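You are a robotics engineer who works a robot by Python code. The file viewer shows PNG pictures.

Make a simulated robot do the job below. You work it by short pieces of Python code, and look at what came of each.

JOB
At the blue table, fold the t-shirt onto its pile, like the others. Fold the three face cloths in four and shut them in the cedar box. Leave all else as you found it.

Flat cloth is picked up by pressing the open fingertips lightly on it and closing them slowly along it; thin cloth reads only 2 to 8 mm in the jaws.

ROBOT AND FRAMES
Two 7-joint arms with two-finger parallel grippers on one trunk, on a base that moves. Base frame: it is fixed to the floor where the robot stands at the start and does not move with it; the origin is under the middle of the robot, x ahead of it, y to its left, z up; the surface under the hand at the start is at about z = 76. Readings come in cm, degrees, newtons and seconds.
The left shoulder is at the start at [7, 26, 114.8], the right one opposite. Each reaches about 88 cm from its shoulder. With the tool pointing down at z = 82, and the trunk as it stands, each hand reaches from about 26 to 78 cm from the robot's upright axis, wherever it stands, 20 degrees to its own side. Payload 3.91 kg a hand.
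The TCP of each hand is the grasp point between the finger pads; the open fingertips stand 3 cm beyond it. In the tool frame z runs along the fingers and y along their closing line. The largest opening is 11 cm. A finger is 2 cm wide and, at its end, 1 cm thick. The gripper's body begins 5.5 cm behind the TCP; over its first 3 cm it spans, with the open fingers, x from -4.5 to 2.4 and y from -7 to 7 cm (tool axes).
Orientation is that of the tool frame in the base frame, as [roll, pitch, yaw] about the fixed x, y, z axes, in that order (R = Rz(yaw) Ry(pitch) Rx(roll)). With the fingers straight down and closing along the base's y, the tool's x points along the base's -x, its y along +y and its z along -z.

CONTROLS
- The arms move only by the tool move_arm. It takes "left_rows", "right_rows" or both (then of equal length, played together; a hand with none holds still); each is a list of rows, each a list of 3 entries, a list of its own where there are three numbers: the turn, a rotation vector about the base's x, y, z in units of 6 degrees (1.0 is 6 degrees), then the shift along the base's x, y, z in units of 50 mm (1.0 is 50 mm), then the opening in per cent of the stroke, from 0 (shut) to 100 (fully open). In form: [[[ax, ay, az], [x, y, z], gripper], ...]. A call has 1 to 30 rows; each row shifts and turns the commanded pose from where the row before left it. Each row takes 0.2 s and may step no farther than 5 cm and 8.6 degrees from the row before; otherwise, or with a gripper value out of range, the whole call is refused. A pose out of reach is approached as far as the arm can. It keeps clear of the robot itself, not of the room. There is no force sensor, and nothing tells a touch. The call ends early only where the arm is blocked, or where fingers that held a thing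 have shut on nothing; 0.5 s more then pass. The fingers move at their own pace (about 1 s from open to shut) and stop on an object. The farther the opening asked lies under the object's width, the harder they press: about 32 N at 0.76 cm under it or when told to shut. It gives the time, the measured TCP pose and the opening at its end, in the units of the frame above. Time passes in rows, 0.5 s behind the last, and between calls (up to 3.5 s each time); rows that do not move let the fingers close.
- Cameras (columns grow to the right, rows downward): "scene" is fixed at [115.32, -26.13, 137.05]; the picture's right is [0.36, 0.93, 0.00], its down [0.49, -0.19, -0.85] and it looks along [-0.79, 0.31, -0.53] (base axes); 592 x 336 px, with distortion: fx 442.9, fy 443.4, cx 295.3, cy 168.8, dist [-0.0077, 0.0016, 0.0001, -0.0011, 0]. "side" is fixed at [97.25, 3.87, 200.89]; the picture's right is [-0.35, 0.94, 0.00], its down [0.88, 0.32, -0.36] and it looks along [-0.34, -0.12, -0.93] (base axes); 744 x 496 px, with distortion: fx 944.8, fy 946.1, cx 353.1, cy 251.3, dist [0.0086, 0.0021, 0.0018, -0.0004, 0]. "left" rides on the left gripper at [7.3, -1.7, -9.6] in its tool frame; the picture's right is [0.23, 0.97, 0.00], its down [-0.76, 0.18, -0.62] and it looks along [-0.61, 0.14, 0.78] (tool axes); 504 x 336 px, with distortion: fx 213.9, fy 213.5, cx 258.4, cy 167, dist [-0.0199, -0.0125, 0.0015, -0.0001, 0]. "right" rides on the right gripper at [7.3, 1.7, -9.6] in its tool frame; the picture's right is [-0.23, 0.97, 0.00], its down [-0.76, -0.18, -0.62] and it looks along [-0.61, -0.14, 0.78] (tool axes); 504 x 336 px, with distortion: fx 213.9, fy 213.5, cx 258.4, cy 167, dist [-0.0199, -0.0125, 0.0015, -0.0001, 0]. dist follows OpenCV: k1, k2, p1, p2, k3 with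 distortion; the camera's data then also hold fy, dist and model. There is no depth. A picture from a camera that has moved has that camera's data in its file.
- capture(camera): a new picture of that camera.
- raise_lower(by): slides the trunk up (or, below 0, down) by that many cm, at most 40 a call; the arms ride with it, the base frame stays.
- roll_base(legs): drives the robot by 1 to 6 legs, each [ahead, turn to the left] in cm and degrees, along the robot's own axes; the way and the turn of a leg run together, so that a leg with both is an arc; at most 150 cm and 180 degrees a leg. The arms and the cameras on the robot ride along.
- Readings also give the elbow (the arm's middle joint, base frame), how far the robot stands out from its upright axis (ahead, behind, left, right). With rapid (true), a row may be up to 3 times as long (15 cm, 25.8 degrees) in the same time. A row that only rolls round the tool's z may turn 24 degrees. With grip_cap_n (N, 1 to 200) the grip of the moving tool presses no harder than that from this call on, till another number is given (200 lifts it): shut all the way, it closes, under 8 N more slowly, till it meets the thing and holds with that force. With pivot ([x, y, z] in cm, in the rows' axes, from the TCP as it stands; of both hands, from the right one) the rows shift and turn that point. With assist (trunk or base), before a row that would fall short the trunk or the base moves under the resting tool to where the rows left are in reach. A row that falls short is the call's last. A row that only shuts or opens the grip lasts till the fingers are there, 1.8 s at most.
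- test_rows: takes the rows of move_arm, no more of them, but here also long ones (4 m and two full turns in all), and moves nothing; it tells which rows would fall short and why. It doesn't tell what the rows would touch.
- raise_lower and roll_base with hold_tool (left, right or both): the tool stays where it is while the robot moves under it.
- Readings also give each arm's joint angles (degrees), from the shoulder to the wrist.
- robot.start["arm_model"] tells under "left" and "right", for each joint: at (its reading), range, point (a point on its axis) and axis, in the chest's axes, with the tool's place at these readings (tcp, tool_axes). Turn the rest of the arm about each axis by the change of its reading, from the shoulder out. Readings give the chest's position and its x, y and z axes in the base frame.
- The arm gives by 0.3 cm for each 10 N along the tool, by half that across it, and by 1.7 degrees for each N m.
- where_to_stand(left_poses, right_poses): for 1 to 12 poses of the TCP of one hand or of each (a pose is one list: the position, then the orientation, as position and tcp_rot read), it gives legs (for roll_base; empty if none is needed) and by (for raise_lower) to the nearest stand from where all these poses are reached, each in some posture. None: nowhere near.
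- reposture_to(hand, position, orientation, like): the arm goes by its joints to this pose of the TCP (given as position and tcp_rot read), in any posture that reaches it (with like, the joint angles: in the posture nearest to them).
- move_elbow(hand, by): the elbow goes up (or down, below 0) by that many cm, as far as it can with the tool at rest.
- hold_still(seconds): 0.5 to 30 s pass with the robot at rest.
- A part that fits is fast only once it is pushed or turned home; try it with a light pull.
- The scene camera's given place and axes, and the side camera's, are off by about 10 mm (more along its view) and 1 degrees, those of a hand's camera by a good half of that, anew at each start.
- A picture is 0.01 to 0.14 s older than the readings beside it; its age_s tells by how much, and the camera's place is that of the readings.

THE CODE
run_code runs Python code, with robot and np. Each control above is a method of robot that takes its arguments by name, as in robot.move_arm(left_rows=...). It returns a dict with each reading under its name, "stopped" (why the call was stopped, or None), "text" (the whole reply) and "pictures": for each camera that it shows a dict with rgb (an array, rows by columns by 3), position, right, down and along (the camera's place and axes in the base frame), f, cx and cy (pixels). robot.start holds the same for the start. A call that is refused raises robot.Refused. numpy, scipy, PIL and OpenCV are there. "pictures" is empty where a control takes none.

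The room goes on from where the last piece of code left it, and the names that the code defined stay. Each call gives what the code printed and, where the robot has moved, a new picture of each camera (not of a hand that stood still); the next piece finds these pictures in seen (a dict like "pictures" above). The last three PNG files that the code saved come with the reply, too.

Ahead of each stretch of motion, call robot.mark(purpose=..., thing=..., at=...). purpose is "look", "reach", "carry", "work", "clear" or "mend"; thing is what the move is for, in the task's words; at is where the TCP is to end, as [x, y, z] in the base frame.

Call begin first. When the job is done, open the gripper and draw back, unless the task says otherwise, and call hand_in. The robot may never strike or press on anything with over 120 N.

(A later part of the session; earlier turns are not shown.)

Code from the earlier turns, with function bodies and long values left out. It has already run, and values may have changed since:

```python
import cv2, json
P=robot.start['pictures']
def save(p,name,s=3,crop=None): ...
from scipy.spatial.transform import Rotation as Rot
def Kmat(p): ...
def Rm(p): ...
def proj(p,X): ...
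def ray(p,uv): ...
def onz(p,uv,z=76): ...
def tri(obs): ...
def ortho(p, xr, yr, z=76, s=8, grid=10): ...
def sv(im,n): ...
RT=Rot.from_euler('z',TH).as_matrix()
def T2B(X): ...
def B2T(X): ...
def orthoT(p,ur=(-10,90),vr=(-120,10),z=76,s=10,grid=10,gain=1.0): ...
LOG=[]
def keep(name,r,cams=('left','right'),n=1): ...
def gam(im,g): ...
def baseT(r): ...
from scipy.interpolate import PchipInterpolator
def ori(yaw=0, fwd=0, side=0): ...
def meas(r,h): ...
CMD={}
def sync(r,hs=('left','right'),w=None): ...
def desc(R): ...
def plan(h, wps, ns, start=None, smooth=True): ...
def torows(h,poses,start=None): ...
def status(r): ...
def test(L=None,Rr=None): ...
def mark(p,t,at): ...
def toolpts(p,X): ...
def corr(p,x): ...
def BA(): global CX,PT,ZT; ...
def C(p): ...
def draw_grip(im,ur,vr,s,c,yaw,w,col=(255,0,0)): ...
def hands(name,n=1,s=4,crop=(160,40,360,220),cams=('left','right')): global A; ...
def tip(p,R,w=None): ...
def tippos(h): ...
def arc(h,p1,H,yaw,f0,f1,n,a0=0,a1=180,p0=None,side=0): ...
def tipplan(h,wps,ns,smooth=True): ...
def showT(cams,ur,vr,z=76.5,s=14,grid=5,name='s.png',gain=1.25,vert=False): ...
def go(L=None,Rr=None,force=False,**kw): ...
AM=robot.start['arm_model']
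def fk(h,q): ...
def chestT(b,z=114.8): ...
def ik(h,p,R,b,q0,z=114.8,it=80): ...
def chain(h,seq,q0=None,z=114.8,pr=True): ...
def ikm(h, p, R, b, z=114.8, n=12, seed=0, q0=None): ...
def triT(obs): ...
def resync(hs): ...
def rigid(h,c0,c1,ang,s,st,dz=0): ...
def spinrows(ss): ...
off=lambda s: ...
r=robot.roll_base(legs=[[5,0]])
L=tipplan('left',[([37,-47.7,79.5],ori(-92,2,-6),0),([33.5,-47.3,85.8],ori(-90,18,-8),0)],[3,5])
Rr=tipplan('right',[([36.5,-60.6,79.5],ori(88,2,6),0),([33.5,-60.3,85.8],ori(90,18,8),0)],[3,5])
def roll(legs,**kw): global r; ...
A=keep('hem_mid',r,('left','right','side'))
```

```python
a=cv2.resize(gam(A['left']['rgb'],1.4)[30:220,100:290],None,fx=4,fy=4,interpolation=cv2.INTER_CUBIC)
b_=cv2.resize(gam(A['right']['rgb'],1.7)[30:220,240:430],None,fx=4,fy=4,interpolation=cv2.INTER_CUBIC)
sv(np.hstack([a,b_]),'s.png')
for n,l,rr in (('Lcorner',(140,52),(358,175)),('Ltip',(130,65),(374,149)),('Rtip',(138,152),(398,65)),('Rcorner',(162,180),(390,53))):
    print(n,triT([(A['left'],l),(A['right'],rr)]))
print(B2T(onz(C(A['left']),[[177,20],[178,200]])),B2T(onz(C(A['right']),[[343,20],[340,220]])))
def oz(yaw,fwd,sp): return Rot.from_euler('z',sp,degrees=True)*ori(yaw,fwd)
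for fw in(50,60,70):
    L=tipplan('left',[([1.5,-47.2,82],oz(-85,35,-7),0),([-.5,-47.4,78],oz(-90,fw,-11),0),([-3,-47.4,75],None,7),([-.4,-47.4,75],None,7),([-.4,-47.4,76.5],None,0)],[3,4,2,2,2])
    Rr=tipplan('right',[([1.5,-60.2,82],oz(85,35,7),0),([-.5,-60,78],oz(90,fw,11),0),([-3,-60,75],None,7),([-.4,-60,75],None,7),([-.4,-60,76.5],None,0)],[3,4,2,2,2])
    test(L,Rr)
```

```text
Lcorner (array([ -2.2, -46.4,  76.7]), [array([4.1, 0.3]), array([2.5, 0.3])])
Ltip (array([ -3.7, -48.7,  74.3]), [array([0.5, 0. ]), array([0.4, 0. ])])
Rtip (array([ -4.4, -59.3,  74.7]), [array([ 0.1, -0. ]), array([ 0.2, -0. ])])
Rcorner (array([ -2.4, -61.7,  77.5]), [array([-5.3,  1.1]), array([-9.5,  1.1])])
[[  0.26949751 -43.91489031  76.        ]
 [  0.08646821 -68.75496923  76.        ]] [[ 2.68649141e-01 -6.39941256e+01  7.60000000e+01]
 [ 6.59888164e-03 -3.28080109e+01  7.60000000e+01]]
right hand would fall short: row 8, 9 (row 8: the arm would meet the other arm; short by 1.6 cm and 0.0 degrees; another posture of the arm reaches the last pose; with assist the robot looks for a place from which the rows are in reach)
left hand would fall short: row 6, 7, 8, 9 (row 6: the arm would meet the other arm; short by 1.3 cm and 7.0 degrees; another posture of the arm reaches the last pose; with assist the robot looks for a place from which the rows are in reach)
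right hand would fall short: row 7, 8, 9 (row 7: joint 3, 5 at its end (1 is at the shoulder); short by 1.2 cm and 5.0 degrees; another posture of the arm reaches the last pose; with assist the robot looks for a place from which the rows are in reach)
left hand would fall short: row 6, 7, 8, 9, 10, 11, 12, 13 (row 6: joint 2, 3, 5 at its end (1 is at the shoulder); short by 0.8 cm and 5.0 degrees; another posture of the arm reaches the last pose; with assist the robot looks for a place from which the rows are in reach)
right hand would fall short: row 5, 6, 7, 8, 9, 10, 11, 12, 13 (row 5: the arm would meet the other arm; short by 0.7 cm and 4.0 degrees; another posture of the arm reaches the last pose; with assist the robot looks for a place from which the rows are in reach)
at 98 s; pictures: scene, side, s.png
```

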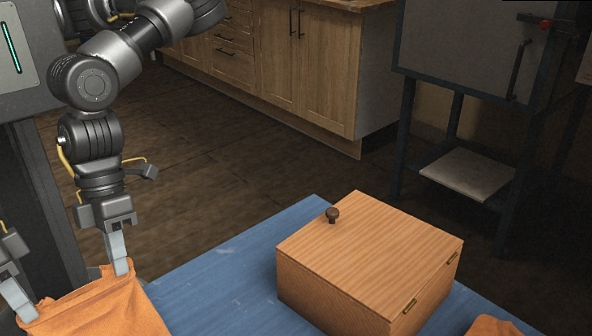

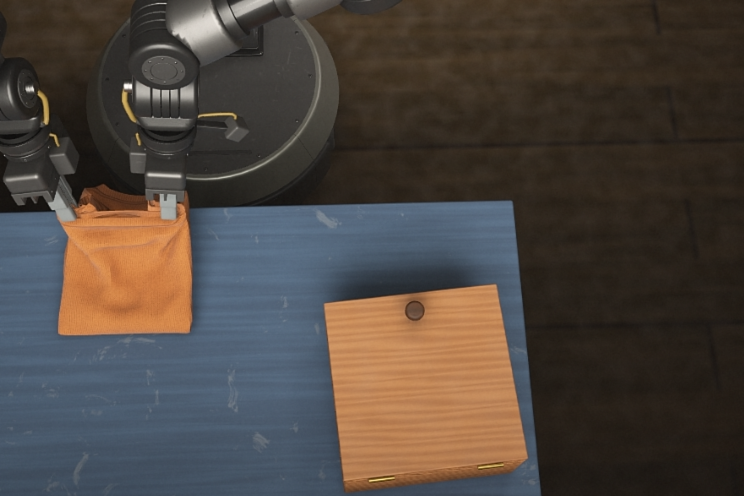

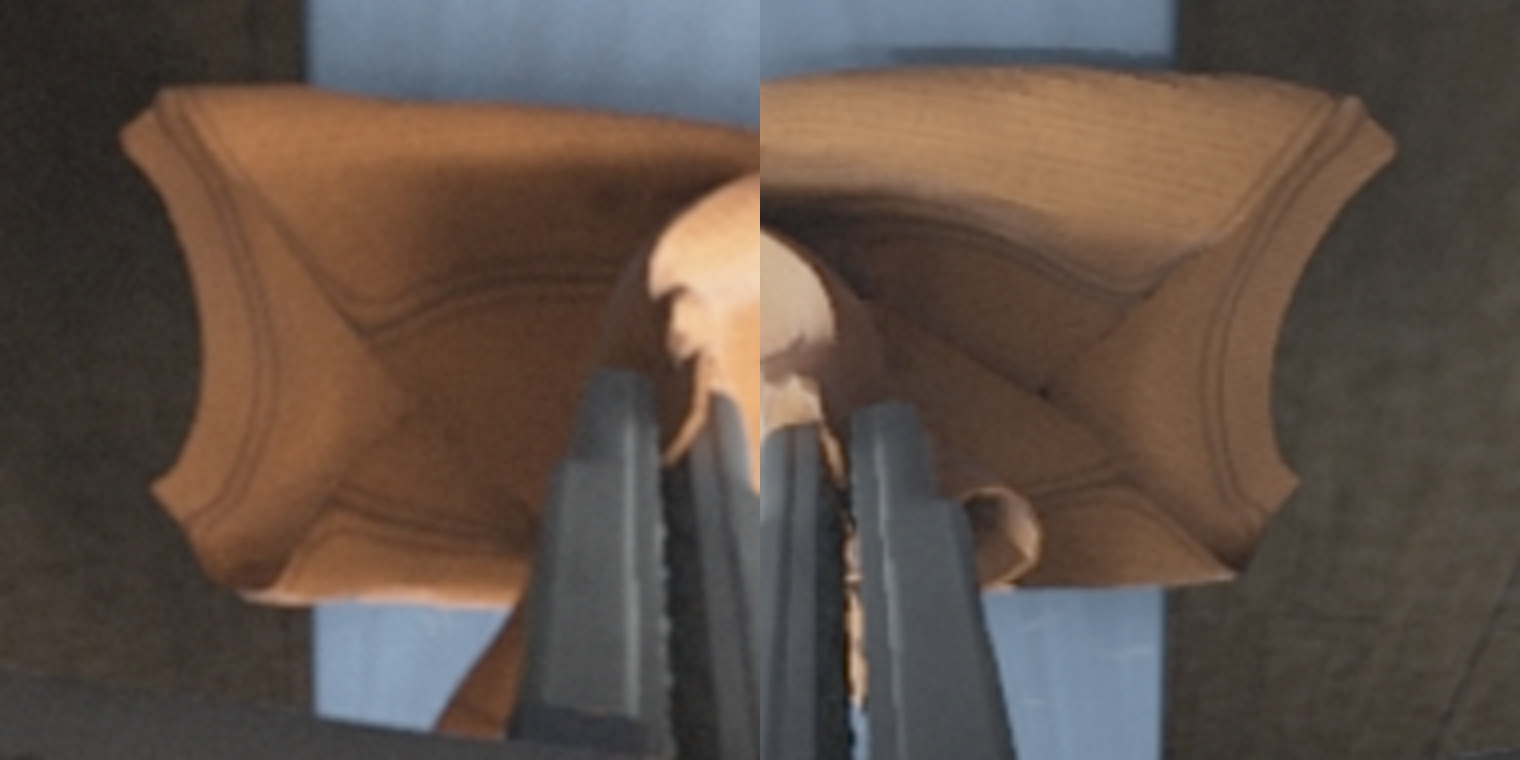

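```python
def seq(fw,sp):
    out=[]
    for h,sg,v in(('left',-1,-47.7),('right',1,-60.3)):
        R=oz(90*sg,fw,sp*sg); 
        out.append(tipplan(h,[([1.8,v,82.3],oz(88*sg,34,.5*sp*sg),0),([-.6,v,77.9],R,0),([-4.5,v-sg*.8,79.8],None,10),([0,v,76.7],None,10),([0,v,76.7],None,0)],[3,4,3,3,1]))
    return out
for fw,sp in((50,16),(50,22),(55,20),(45,15)):
    print(fw,sp); test(*seq(fw,sp))
```

```text
50 16
right hand would fall short: row 10 (row 10: joint 3, 5 at its end (1 is at the shoulder); short by 0.5 cm and 0.0 degrees; another posture of the arm reaches the last pose; with assist the robot looks for a place from which the rows are in reach)
50 22
every row is in reach
55 20
every row is in reach
45 15
every row is in reach
at 98 s; pictures: scene, side
```

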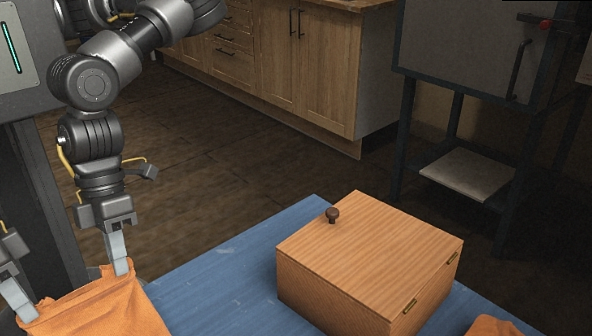

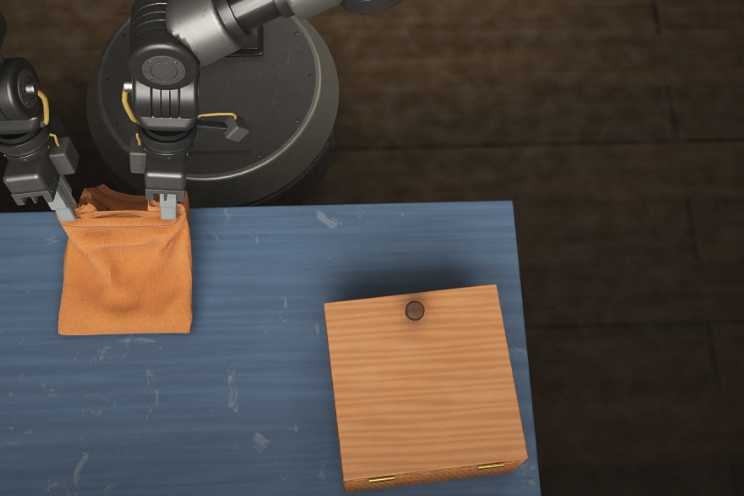

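```python
def oy(yaw,fwd,a,side=0): return ori(yaw,fwd,side)*Rot.from_euler('y',-a,degrees=True)
def seq(fw,sp,n=5):
    out=[]
    for h,sg,v,v2 in(('left',-1,-47.7,-48.3),('right',1,-60.4,-59.9)):
        R=oy(90*sg,fw,sp); 
        out.append(tipplan(h,[([1.8,v,82.3],oy(90*sg,34,4+sp*.5),0),([-.4,v,78.0],R,0),([-4.5,v2-sg*1.3,79.8],None,10),([0,v2,76.7],None,10),([0,v2,76.7],None,0)][:n],[3,4,3,3,1][:n]))
    return out
ok=None
for fw,sp in((55,17),(52,17),(50,17),(50,20),(46,15)):
    print(fw,sp); q=test(*seq(fw,sp))
    if 'every row' in q['text'] and 'short' not in q['text']: ok=(fw,sp);break
if ok:
    go(*seq(*ok,n=2))
    A=keep('hem_down',r,('left','right','side'))
    showT(['side'],(-12,30),(-70,-38),s=18,gain=1.0,z=76.6,grid=2)
    hands('hem_down',crop=(100,0,420,240),s=2.5)
```

```text
55 17
right hand would fall short: row 7 (row 7: joint 3 at its end (1 is at the shoulder); short by 0.3 cm and 2.0 degrees; another posture of the arm reaches the last pose; with assist the robot looks for a place from which the rows are in reach)
52 17
every row is in reach
t=100.3 stopped=None base=[-52.5 -52.3   0.1] chestz=115.1
 left [ -2.66 -46.83  79.82] ori [-98.3  50.3 -19.4] w=0.32  err [ 0.   -0.01  0.05] 0.1deg  J=[89.1, 10.1, -133.0, 120.1, -28.1, -73.2, 75.7] elbow [ -7. -22. 112.]
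 right [ -2.71 -61.19  79.78] ori [98.2 50.  19.6] w=0.38  err [-0.05  0.09  0.01] 0.3deg  J=[86.3, 20.7, -139.7, 122.9, 13.6, -71.9, 33.7] elbow [ -9. -90. 110.] {"left joints allow a turn about the tool's z of": [280.0, -270.0], "right joints allow a turn about the tool's z of": [260.0, -220.0]}
at 100 s; pictures: scene, right, left, side, s.png, h.png
```

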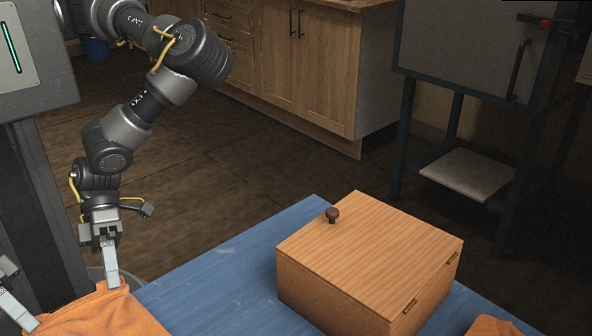

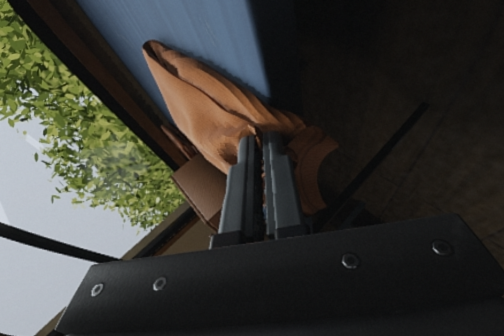

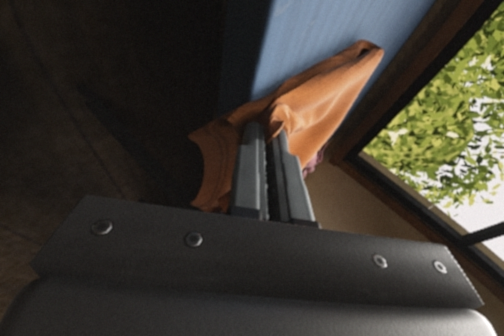

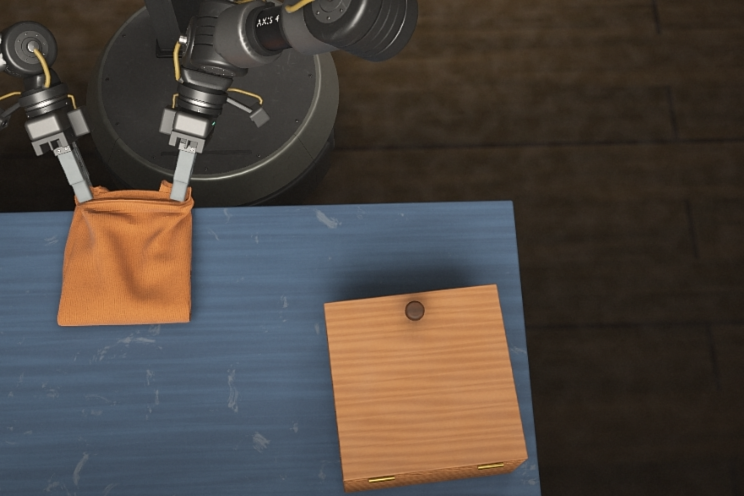

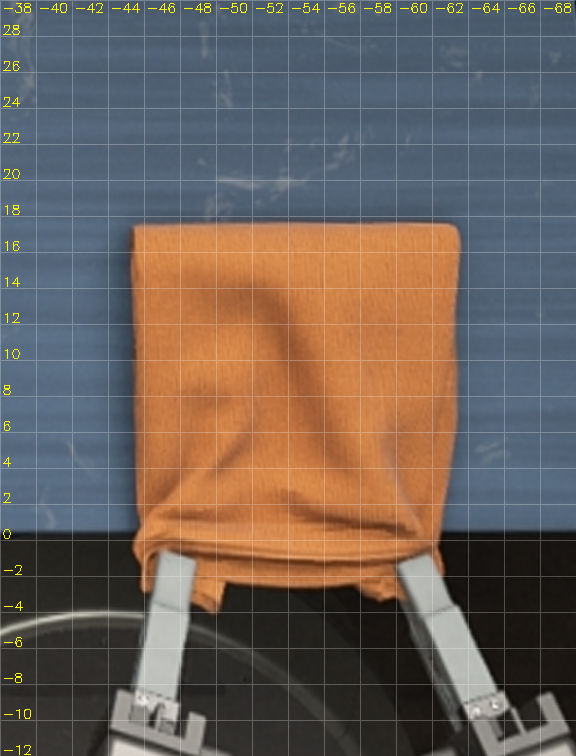

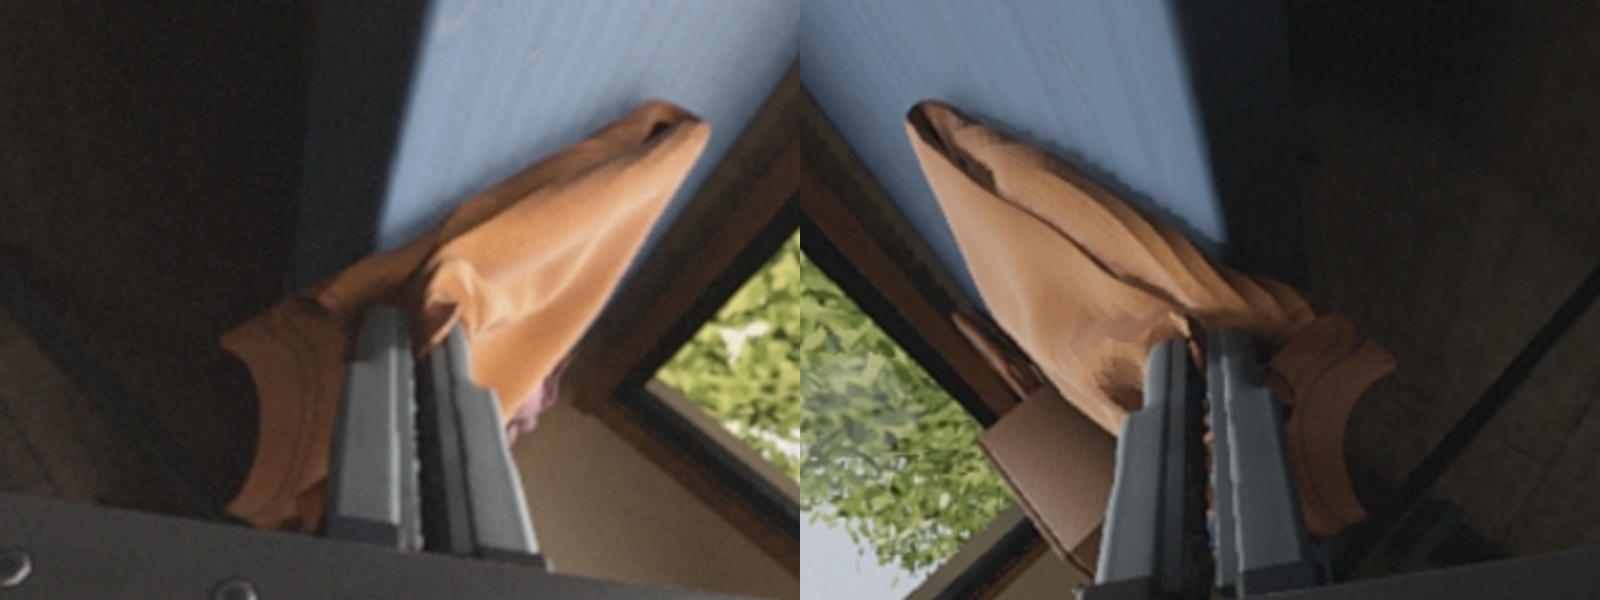

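```python
print(triT([(A['left'],(188.5,135.7)),(A['right'],(325.7,206.5))]),triT([(A['left'],(190,203.7)),(A['right'],(337.7,145.7))]))
mark('reach','t-shirt',[-2.3,-47.4,78.5])
L=tipplan('left',[([-.6,-47.6,78.4],None,1.6),([-4.6,-46.9,80.2],None,2.4),([-5,-46.7,79.6],None,10.5)],[2,3,4])
Rr=tipplan('right',[([-.6,-60.5,78.4],None,1.6),([-4.6,-61.3,80.2],None,2.4),([-5,-61.5,79.6],None,10.5)],[2,3,4])
go(L,Rr)
A=keep('hem_rel',r,('left','right','side'),n=2)
showT(['side'],(-12,30),(-70,-38),s=18,gain=1.0,z=76.6,grid=2)
hands('hem_rel',crop=(100,0,420,240),s=2.5,n=3)
```

```text
(array([ -3.5, -48.5,  74.5]), [array([ 0.9, -0. ]), array([0.5, 0.1])]) (array([ -3.9, -59.2,  74.4]), [array([-0.3,  0. ]), array([-0.4, -0. ])])
t=105.8 stopped=None base=[-52.5 -52.3   0.1] chestz=115.0
 left [ -7.33 -45.88  81.41] ori [-98.3  50.3 -19.5] w=10.55  err [-0.07 -0.05  0.04] 0.1deg  J=[48.2, 24.9, -76.9, 129.3, -64.7, -84.3, 53.8] elbow [-18. -13.  92.]
 right [ -7.36 -62.46  81.31] ori [98.4 50.1 19.6] w=10.53  err [-0.1  -0.08 -0.06] 0.2deg  J=[11.4, 19.4, -59.3, 132.4, 58.4, -71.5, -94.6] elbow [-36. -88.  79.] {"left joints allow a turn about the tool's z of": [230.0, -120.0], "right joints allow a turn about the tool's z of": [270.0, -80.0]}
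at 106 s; pictures: scene, right, left, side, s.png, h.png
```

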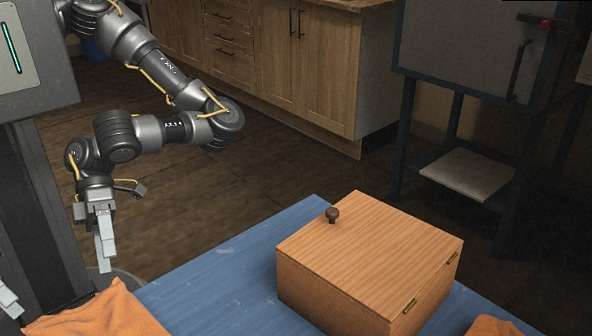

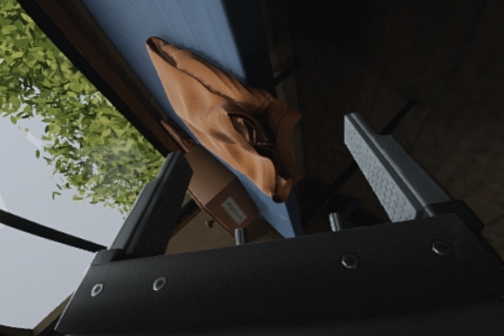

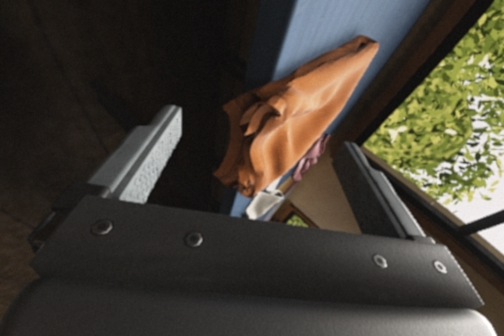

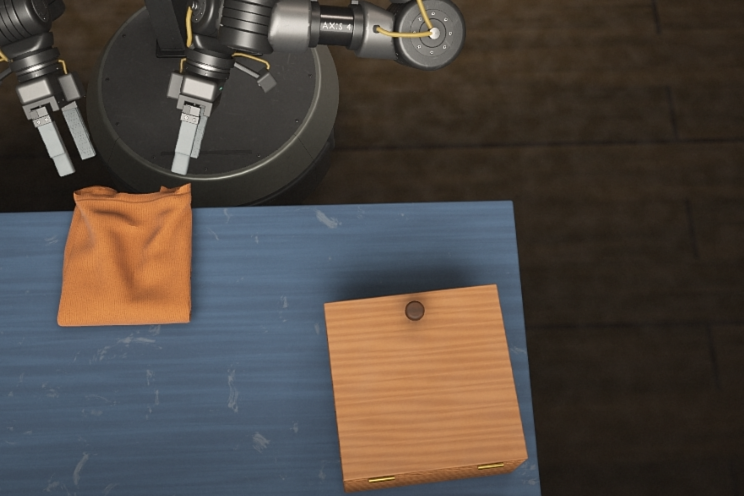

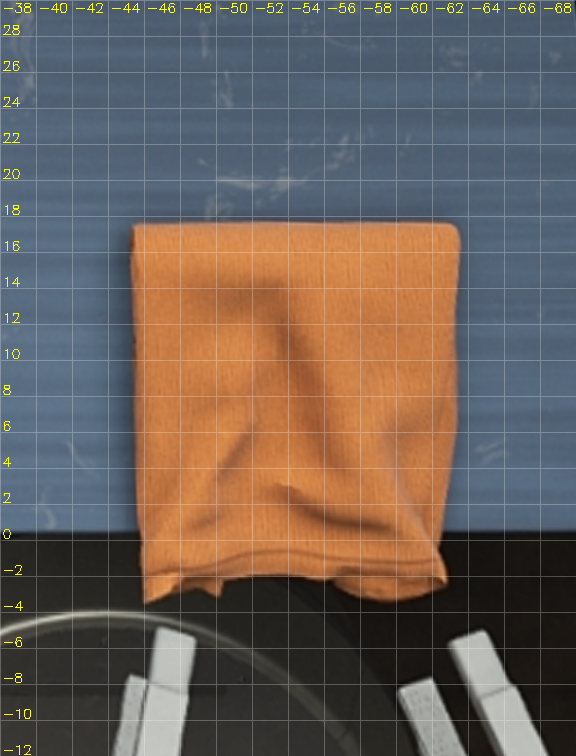

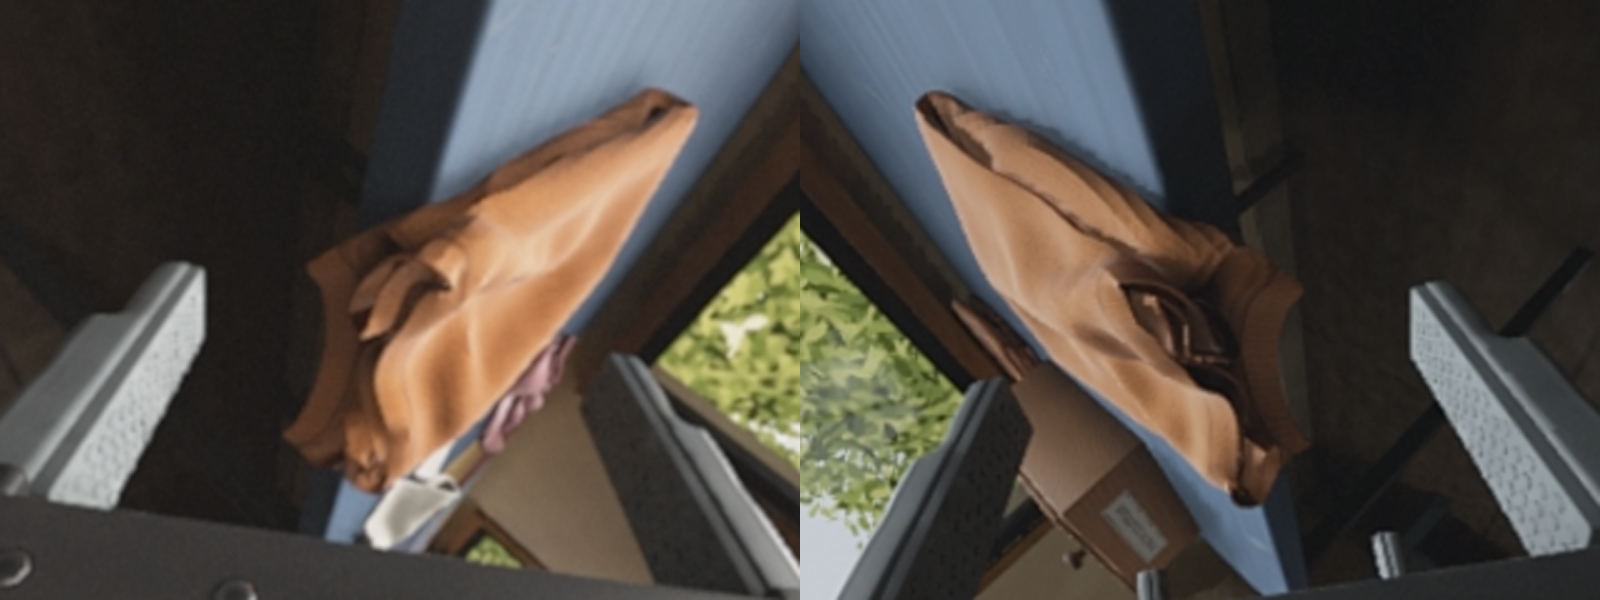

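```python
print(triT([(A['left'],(222.9,106.5)),(A['right'],(302.9,176.9))]),triT([(A['left'],(212.5,173.3)),(A['right'],(300.9,115.7))]))
L=tipplan('left',[([-3.3,-47.3,77.6],None,10.5),([0.2,-48.3,76.7],None,10.5)],[3,4])
Rr=tipplan('right',[([-3.3,-60.8,77.6],None,10.5),([0.2,-59.7,76.7],None,10.5)],[3,4])
for p,R,w in L: print(np.round(p+R.apply([0,-5.35,3]),1),np.round(p+R.apply([0,5.35,3]),1))
go(L,Rr)
hands('edge_in',crop=(100,0,420,240),s=2.5,n=3)
```

```text
(array([ -3.4, -48.8,  74.3]), [array([0.3, 0. ]), array([ 0.2, -0. ])]) (array([ -3.8, -59.3,  74.2]), [array([0.1, 0. ]), array([ 0.2, -0. ])])
[ -7.8 -46.9  74.6] [ -1.2 -46.9  83. ]
[ -7.2 -47.1  73.9] [ -0.7 -47.1  82.3]
[ -6.6 -47.3  73.4] [ -0.  -47.3  81.8]
[ -5.9 -47.5  73. ] [  0.7 -47.5  81.5]
[ -5.  -47.8  72.8] [  1.6 -47.8  81.2]
[ -4.1 -48.   72.6] [  2.5 -48.   81. ]
[ -3.1 -48.3  72.5] [  3.5 -48.3  80.9]
t=107.8 stopped=None base=[-52.5 -52.3   0.1] chestz=114.9
 left [ -2.1  -47.42  78.54] ori [-98.4  50.3 -19.3] w=10.55  err [-0.04  0.    0.07] 0.2deg  J=[95.5, -2.5, -145.6, 117.2, -28.6, -70.7, 94.1] elbow [ -7. -30. 116.]
 right [ -2.1  -60.64  78.43] ori [98.3 50.3 19.5] w=10.53  err [-0.04 -0.06 -0.04] 0.1deg  J=[22.2, 26.9, -60.7, 120.0, 15.3, -67.0, -43.5] elbow [-31. -93.  83.] {"left joints allow a turn about the tool's z of": [270.0, -270.0], "right joints allow a turn about the tool's z of": [140.0, -220.0]}
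at 108 s; pictures: scene, right, left, side, h.png
```

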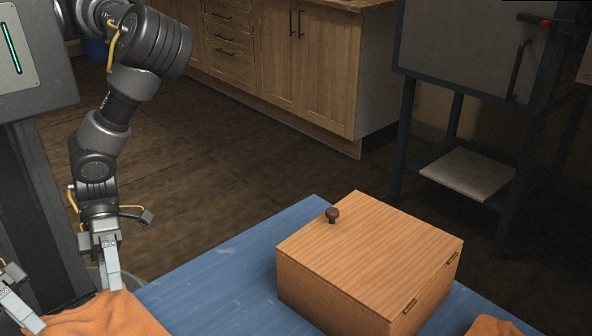

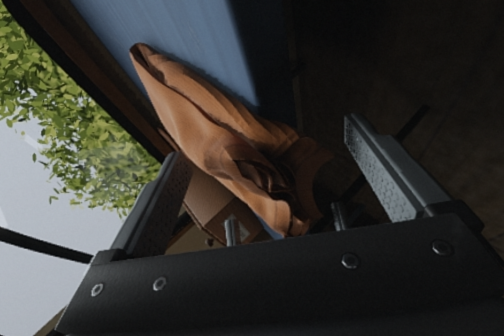

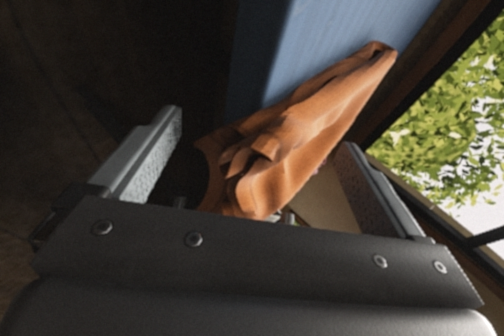

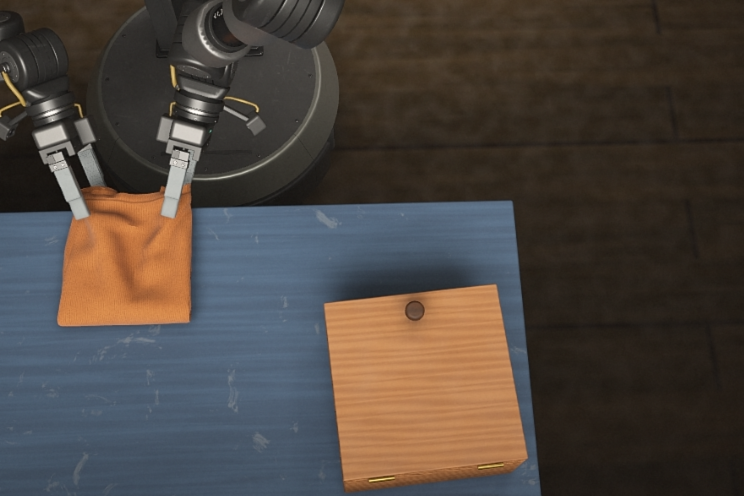

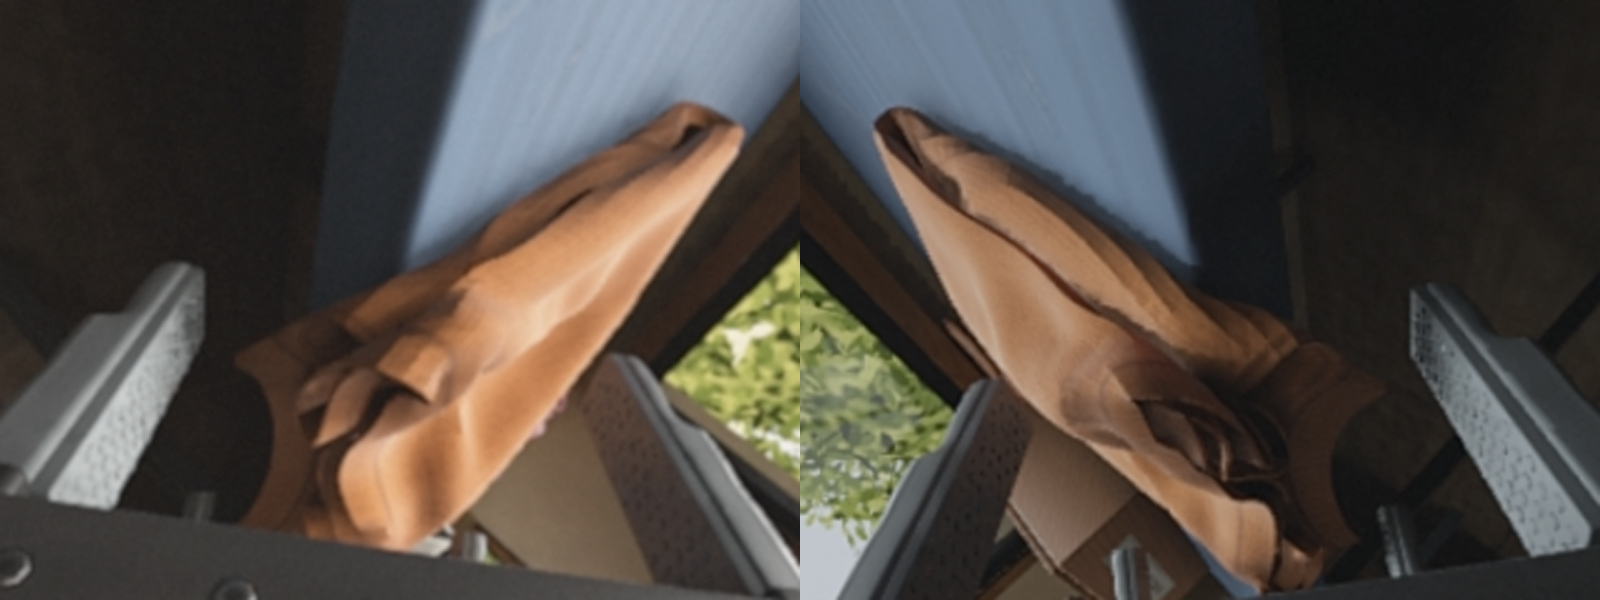

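```python
mark('carry','t-shirt',[-2.2,-47.4,79])
L=tipplan('left',[([0.2,-48.3,76.8],None,4),([0.1,-48.3,77.15],None,0),(None,None,0)],[5,6,1],smooth=False)
Rr=tipplan('right',[([0.2,-59.7,76.8],None,4),([0.1,-59.7,77.15],None,0),(None,None,0)],[5,6,1],smooth=False)
go(L,Rr)
hands('edge_grip',crop=(100,0,420,240),s=2.5,n=3)
```

```text
t=128.9 stopped=None base=[-52.5 -52.3   0.1] chestz=115.0
 left [ -2.21 -47.44  78.96] ori [-98.5  50.4 -19.4] w=0.85  err [-0.05 -0.02  0.04] 0.2deg  J=[89.3, 8.2, -135.3, 117.9, -24.4, -72.4, 74.5] elbow [ -7. -23. 112.]
 right [ -2.21 -60.62  78.97] ori [98.3 50.6 19.6] w=0.79  err [-0.05 -0.05  0.05] 0.4deg  J=[22.4, 27.0, -61.0, 120.8, 16.5, -67.4, -44.5] elbow [-31. -93.  83.] {"left joints allow a turn about the tool's z of": [270.0, -270.0], "right joints allow a turn about the tool's z of": [130.0, -230.0]}
at 129 s; pictures: scene, right, left, side, h.png
```

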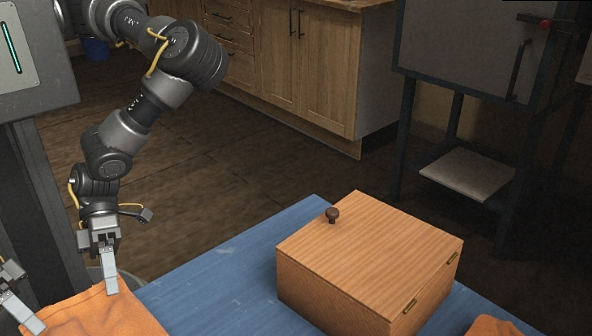

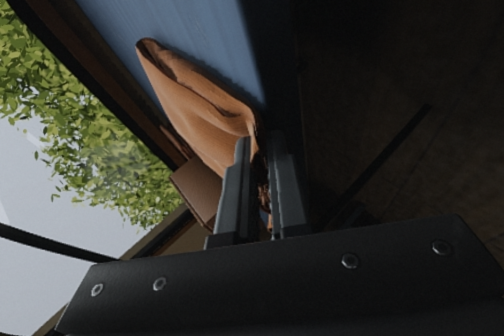

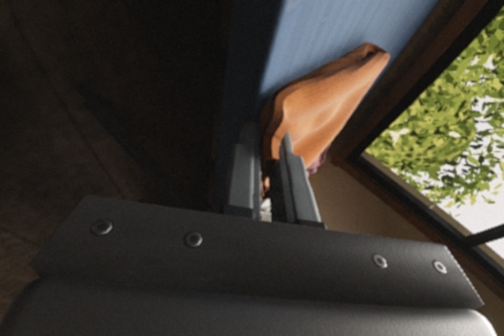

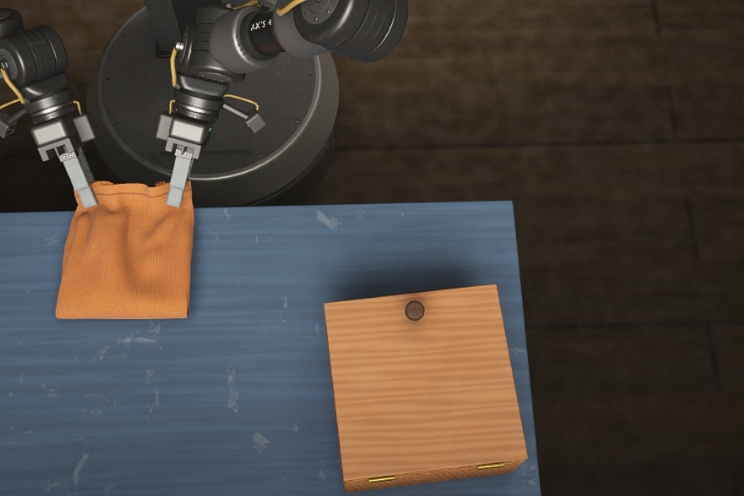

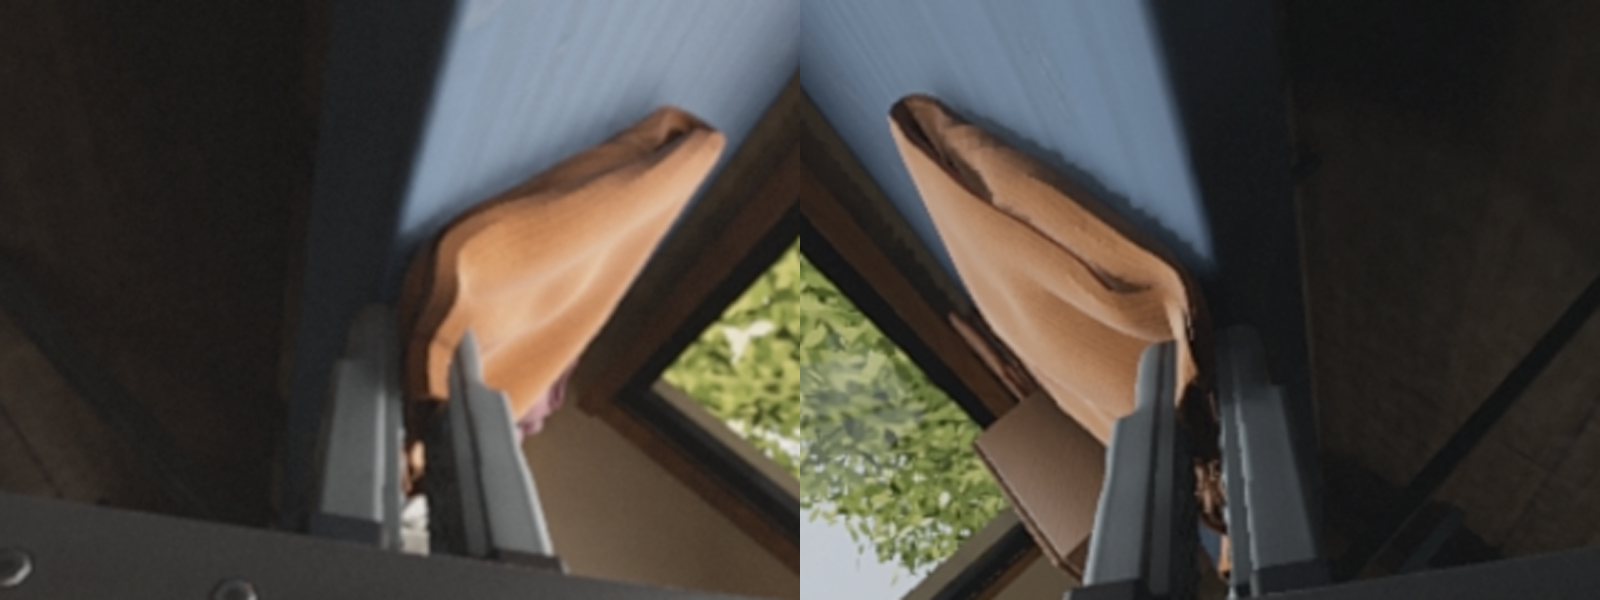

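```python
r=robot.move_elbow(hand='right',by=24); status(r)
def pile_pose(v,z,side,aL=10,aR=3,uc=55.3,sep=11.4):
    return tip([uc-sep/2,v,z],oy(0,0,aL,side),0),tip([uc+sep/2,v,z],oy(180,0,aR,side),0)
qL=np.array([96,-6,-121,64,-45,24,135.]);qR=np.array([100,0,-135,50,-60,40,0.])
for b in((-4,-36,35),(-2,-36,40),(-4,-35,45),(-6,-34,40),(-2,-36,30)):
    print(b)
    for v,z,sd in((-25,99,0),(-15,94,-10),(-8,82,-20)):
        pL,pR=pile_pose(v,z,sd)
        eL,q1,p1=ikm('left',pL[0],pL[1],b,q0=qL)[0];eR,q2,p2=ikm('right',pR[0],pR[1],b,q0=qR)[0]
        print('  ',v,'L %.2f'%eL,np.round(q1).astype(int),np.round(p1[3]).astype(int),'R %.2f'%eR,np.round(q2).astype(int),np.round(p2[3]).astype(int))
```

```text
t=131.1 stopped=None base=[-52.5 -52.3   0.1] chestz=114.9
 left [ -2.23 -47.43  79.  ] ori [-98.5  50.4 -19.4] w=0.83  err [-0.07 -0.01  0.08] 0.2deg  J=[89.1, 8.5, -134.6, 118.1, -25.2, -72.4, 74.6] elbow [ -7. -23. 112.]
 right [ -2.24 -60.59  79.01] ori [98.3 50.5 19.5] w=0.77  err [-0.08 -0.01  0.09] 0.2deg  J=[80.8, 23.5, -133.5, 121.0, 15.2, -71.3, 25.2] elbow [-10. -91. 107.] 
(-4, -36, 35)
   -25 L 2.81 [114 -22 -98  66 -70  18 148] [ 22  -7 128] R 0.00 [ 123   23 -132   80  -68   38   -3] [ 49 -46 133]
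   -15 L 0.01 [ 108  -14 -107   63  -64   25  139] [ 22  -1 125] R 0.24 [ 107   -6 -146   38  -80   56  -20] [ 43 -28 123]
   -8 L 0.00 [  90   -5 -104   55  -60   21  121] [ 21   6 114] R 5.30 [  93  -13 -146   28  -71   46  -11] [ 41 -24 114]
(-2, -36, 40)
   -25 L 4.01 [114 -22 -96  72 -67  16 150] [ 21  -5 128] R 0.00 [ 127   32 -131   92  -69   33    4] [ 53 -47 133]
   -15 L 0.01 [ 108  -18 -106   62  -63   25  138] [ 22  -1 125] R 0.01 [ 115    7 -141   64  -69   46   -1] [ 49 -31 129]
   -8 L 0.00 [  90  -10 -105   53  -60   22  120] [ 21   5 114] R 3.20 [  93  -10 -146   29  -76   47  -12] [ 43 -21 114]
(-4, -35, 45)
   -25 L 7.54 [112 -22 -95  74 -60  13 148] [ 17  -2 127] R 0.00 [ 130   40 -134   94  -72   31    1] [ 53 -47 133]
   -15 L 2.37 [ 106  -22 -104   58  -60   24  135] [ 18  -1 124] R 0.01 [ 117   17 -141   69  -71   42   -1] [ 50 -31 129]
   -8 L 0.49 [  95  -22 -128   45  -37   41  136] [ 18   1 116] R 2.18 [  93   -3 -146   29  -80   47  -16] [ 44 -19 114]
(-6, -34, 40)
   -25 L 6.72 [112 -22 -96  69 -62  13 148] [ 18  -3 127] R 0.00 [ 126   33 -135   84  -71   35   -5] [ 49 -46 133]
   -15 L 1.53 [ 108  -22 -110   55  -58   29  138] [ 19  -2 124] R 0.01 [ 113    7 -146   56  -70   50   -9] [ 45 -29 127]
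   -8 L 0.02 [  91  -21 -120   36  -50   38  125] [ 19   0 114] R 3.86 [  93   -6 -146   28  -75   46  -16] [ 41 -21 114]
(-2, -36, 30)
   -25 L 0.01 [ 120  -22 -107   69  -68   27  155] [ 25 -10 131] R 0.00 [ 122   16 -130   79  -66   39   -1] [ 49 -46 133]
   -15 L 0.00 [ 108   -3 -105   79  -63   18  147] [ 25   4 126] R 0.64 [ 108  -12 -146   37  -77   58  -17] [ 43 -29 123]
   -8 L 0.00 [  89    8 -101   72  -60   13  129] [ 23  11 114] R 5.90 [  93  -19 -146   28  -69   46   -8] [ 41 -25 114]
at 131 s; pictures: scene, side
```

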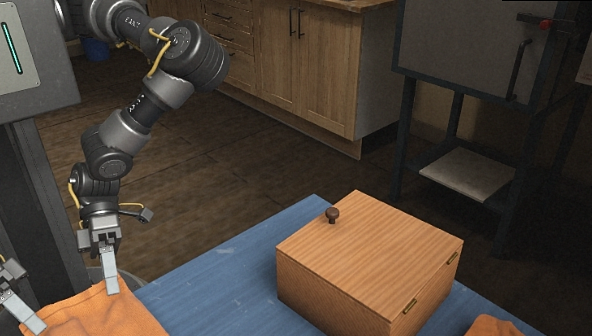

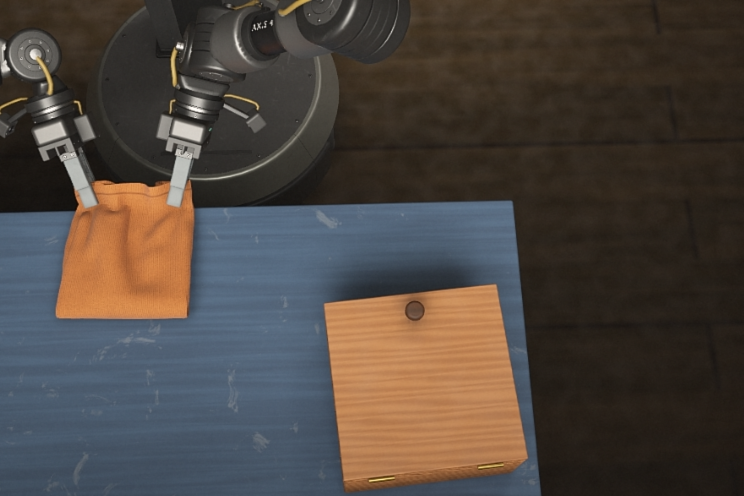

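```python
D={ (n,p['cam']):p for n,p in LOG}
print('leg foot',B2T(onz(C(D['hem_down','right']),[[427,103]],0)),B2T(onz(C(D['edge_grip','right']),[[429,105]],0)))
print(triT([(D['hem_down','right'],(380,155)),(D['start','left'],(1,1))]) if 0 else '')
S0=C(P['side']|{'cam':'side'});SC0=C(P['scene']|{'cam':'scene'})
# chest lower front-left corner at base (-14,-51.9)
X,e=tri([(S0,(258,127)),(SC0,(161,174))]);print('chest corner rel',B2T(X)-[-14,-51.9,0],e)
X,e=tri([(S0,(258,77)),(SC0,(142,156))]);print('chest corner rel',B2T(X)-[-21.4,-52.1,0],e)
for z in(15,20,25): print(z,B2T(onz(S0,[[150,183],[260,181]],z))-[-21.4,-52.1,0])
# column front edge in scene cam at z=76
for uv in([58,310],[113,280],[97,200]):
    d=ray(SC0,uv)[0]@RT; o=B2T(SC0['position'])
    for x in(-3,-5,-7):
        t=(-14+x-o[0])/d[0]; print(uv,x,np.round(o+t*d-[-14,-51.9,0],1),end=' | ')
    print()
import itertools
def score(b,sides=(0,-5,-10),aL=10,aR=3):
    es=[]
    for (v,z),sd in zip(((-24,99),(-14,93),(-8.3,82)),sides):
        pL,pR=pile_pose(v,z,sd,aL,aR)
        es+= [ikm('left',pL[0],pL[1],b,q0=qL)[0][0],ikm('right',pR[0],pR[1],b,q0=qR)[0][0]]
    return np.round(es,1)
for b in((-3,-35,30),(-4,-34.5,33),(-4,-34.5,36),(-8,-33,33),(-12,-31,36)):
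    for sides,aL,aR in(((15,5,0),10,3),((15,8,0),16,-4),((15,0,-10),16,-4)):
        print(b,sides,aL,aR,score(b,sides,aL,aR))
```

```text
leg foot [[ 4.45673258 -4.5566977   0.        ]] [[ 4.69067786 -4.19072479  0.        ]]

chest corner rel [11.66446879 17.48226344 95.21439182] [array([-0., -0.]), array([0., 0.])]
chest corner rel [12.15840234 17.6431153  95.8582488 ] [array([-0.3, -0.2]), array([0.2, 0.1])]
15 [[-10.91214097 -13.29161349  15.        ]
 [-10.80224273  10.5216186   15.        ]]
20 [[ -8.57860442 -12.18711732  20.        ]
 [ -8.4716501   10.98821158  20.        ]]
25 [[ -6.24506786 -11.08262116  25.        ]
 [ -6.14105747  11.45480457  25.        ]]
[58, 310] -3 [-3.  -3.5 64.2] | [58, 310] -5 [-5.  -3.3 62.3] | [58, 310] -7 [-7.  -3.2 60.5] | 
[113, 280] -3 [-3.   8.2 64.7] | [113, 280] -5 [-5.   8.6 62.8] | [113, 280] -7 [-7.   9.1 61. ] | 
[97, 200] -3 [-3.   9.7 85.6] | [97, 200] -5 [-5.  10.1 84.3] | [97, 200] -7 [-7.  10.6 83. ] | 
(-3, -35, 30) (15, 5, 0) 10 3 [3.7 0.  0.  0.  0.  0.4]
(-3, -35, 30) (15, 8, 0) 16 -4 [2.6 0.  0.  0.  0.  0. ]
(-3, -35, 30) (15, 0, -10) 16 -4 [2.6 0.  0.  0.  0.  1.9]
(-4, -34.5, 33) (15, 5, 0) 10 3 [5.6 0.  0.  0.  0.  0. ]
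(-4, -34.5, 33) (15, 8, 0) 16 -4 [4.4 0.  0.  0.  0.  0. ]
(-4, -34.5, 33) (15, 0, -10) 16 -4 [4.4 0.  0.  0.  0.  1.2]
(-4, -34.5, 36) (15, 5, 0) 10 3 [6.8 0.  0.7 0.  0.  0. ]
(-4, -34.5, 36) (15, 8, 0) 16 -4 [5.7 0.  0.  0.  0.  0. ]
(-4, -34.5, 36) (15, 0, -10) 16 -4 [5.7 0.  0.  0.  0.  0.4]
(-8, -33, 33) (15, 5, 0) 10 3 [7.9 0.  1.9 0.  0.  1. ]
(-8, -33, 33) (15, 8, 0) 16 -4 [6.6 0.  0.9 0.  0.  0. ]
(-8, -33, 33) (15, 0, -10) 16 -4 [6.6 0.  0.  0.  0.  2.2]
(-12, -31, 36) (15, 5, 0) 10 3 [11.8  0.   5.9  0.   4.   1.4]
(-12, -31, 36) (15, 8, 0) 16 -4 [10.5  0.   4.9  0.   2.3  0. ]
(-12, -31, 36) (15, 0, -10) 16 -4 [10.5  0.   3.6  0.   1.2  2.3]
at 131 s; pictures: none, as the robot has not moved
```

```python
import time;t0=time.time()
def margin(h,q):
    lim=np.array(AM[h]['range']); m=np.minimum(q-lim[:,0],lim[:,1]-q); m[3]=min(m[3],(q[3]-20)/2); return m.min()
def score2(b,z,sides,aL,aR):
    ms=[]
    for (v,zz),sd in zip(((-23,98),(-8.3,82)),sides):
        pL,pR=pile_pose(v,zz,sd,aL,aR)
        for h,pp,q0 in(('left',pL,qL),('right',pR,qR)):
            e,q,_=ikm(h,pp[0],pp[1],b,z=z,q0=q0)[0]; ms.append(margin(h,q)-5*e)
    return np.round(ms,1)
res=[]
for b in((-3,-36,26),(-3,-36,30),(-3,-36,34),(0,-36.5,22),(-1,-36.5,28)):
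    for z in(115,106):
        for aL,aR in((10,3),(16,-4)):
            m=score2(b,z,(-8,0),aL,aR); res.append((m.min(),b,z,aL,aR,m))
for x in sorted(res,key=lambda x:-x[0]): print(x)
print(time.time()-t0)
```

```text
(np.float64(6.3), (-3, -36, 34), 115, 16, -4, array([ 6.3, 11.8, 17.7, 10.3]))
(np.float64(4.6), (-3, -36, 34), 106, 16, -4, array([ 5.6,  4.6, 17.7, 13.4]))
(np.float64(3.8), (-1, -36.5, 28), 106, 16, -4, array([10.8,  5.5, 19.8,  3.8]))
(np.float64(3.6), (-1, -36.5, 28), 115, 16, -4, array([ 9.8, 13.1, 19.7,  3.6]))
(np.float64(3.5), (-3, -36, 30), 115, 16, -4, array([11.5, 11.6, 19.2,  3.5]))
(np.float64(3.2), (-3, -36, 30), 106, 16, -4, array([10.9,  3.3, 19.4,  3.2]))
(np.float64(2.3), (-3, -36, 34), 115, 10, 3, array([ 2.3,  8. , 12.9,  2.3]))
(np.float64(0.4), (-3, -36, 34), 106, 10, 3, array([ 0.8,  0.4, 13. ,  0.9]))
(np.float64(-3.0), (-3, -36, 26), 106, 16, -4, array([12.5,  0.4, 19.5, -3. ]))
(np.float64(-3.1), (-1, -36.5, 28), 106, 10, 3, array([13.1,  0.3, 18.9, -3.1]))
(np.float64(-3.5), (-1, -36.5, 28), 115, 10, 3, array([13.8,  8.2, 18.6, -3.5]))
(np.float64(-3.6), (-3, -36, 26), 115, 16, -4, array([11.6, 10.5, 19.4, -3.6]))
(np.float64(-3.7), (-3, -36, 30), 106, 10, 3, array([ 6.7, -0.1, 18.2, -3.7]))
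(np.float64(-3.9), (-3, -36, 30), 115, 10, 3, array([ 8. ,  6.2, 17.9, -3.9]))
(np.float64(-4.8), (0, -36.5, 22), 106, 16, -4, array([ 3.6,  3.2, 16.3, -4.8]))
(np.float64(-6.0), (0, -36.5, 22), 115, 16, -4, array([ 2.3, 12.8, 19.8, -6. ]))
(np.float64(-8.7), (0, -36.5, 22), 106, 10, 3, array([ 8.1, -2.5, 19.1, -8.7]))
(np.float64(-8.8), (-3, -36, 26), 106, 10, 3, array([12.4, -3.9, 18.5, -8.8]))
(np.float64(-9.4), (-3, -36, 26), 115, 10, 3, array([13.6,  2.3, 18.3, -9.4]))
(np.float64(-9.9), (0, -36.5, 22), 115, 10, 3, array([ 6.4,  5.1, 19.1, -9.9]))
2.8248884677886963
at 131 s; pictures: none, as the robot has not moved
```

```python
def pair(c,yaw,fwd=0,aL=16,aR=3,sep=11.4,w=0):
    # yaw 0: hands side by side (left at +v), fwd tilts fingers along the pair's forward
    Q=Rot.from_euler('z',yaw,degrees=True); c=np.array(c,float)
    return (c+Q.apply([0,sep/2,0]),Q*oy(-90,fwd,aL),w),(c-Q.apply([0,sep/2,0]),Q*oy(90,fwd,aR),w)
def pairplan(keys,ns):
    # keys: rows of [u,v,z,yaw,fwd,aL,aR,sep]
    ts=np.r_[0,np.cumsum(ns)]; K=PchipInterpolator(ts,np.array(keys,float))(np.arange(1,ts[-1]+1))
    PP=[pair(k[:3],*k[3:]) for k in K]
    return [tip(*p[0]) for p in PP],[tip(*p[1]) for p in PP]
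k0=[0.1,-54,77.15,0,52,17,17,11.4]
keys=[k0,[2.5,-54,85,0,35,17,15,11.4],[5,-56,96,4,10,17,11,11.4],[4,-63,102.5,22,3,16,7,11.4],[0,-72,103,57,8,16,3,11.4]]
L,Rr=pairplan(keys,[5,6,6,8])
mark('carry','t-shirt',[49,-8.3,85])
go(L,Rr)
A=keep('hang',r,('left','right','side','scene'))
```

```text
Traceback (most recent call last):
  File "code55", line 15, in <module>
    go(L,Rr)
    ~~^^^^^^
  File "code20", line 13, in go
    if 'every row is in reach' not in t or 'short' in t: raise RuntimeError(t)
                                                         ^^^^^^^^^^^^^^^^^^^^^
RuntimeError: left hand would fall short: row 25 (row 25: the arm would meet the robot's body; short by 1.0 cm and 3.0 degrees; no clear posture reaches the last pose from here; it does with the tool turned by [-14.0, 3.0, -4.0] degrees about the base axes; with assist the robot looks for a place from which the rows are in reach)
at 131 s; pictures: scene, side
```

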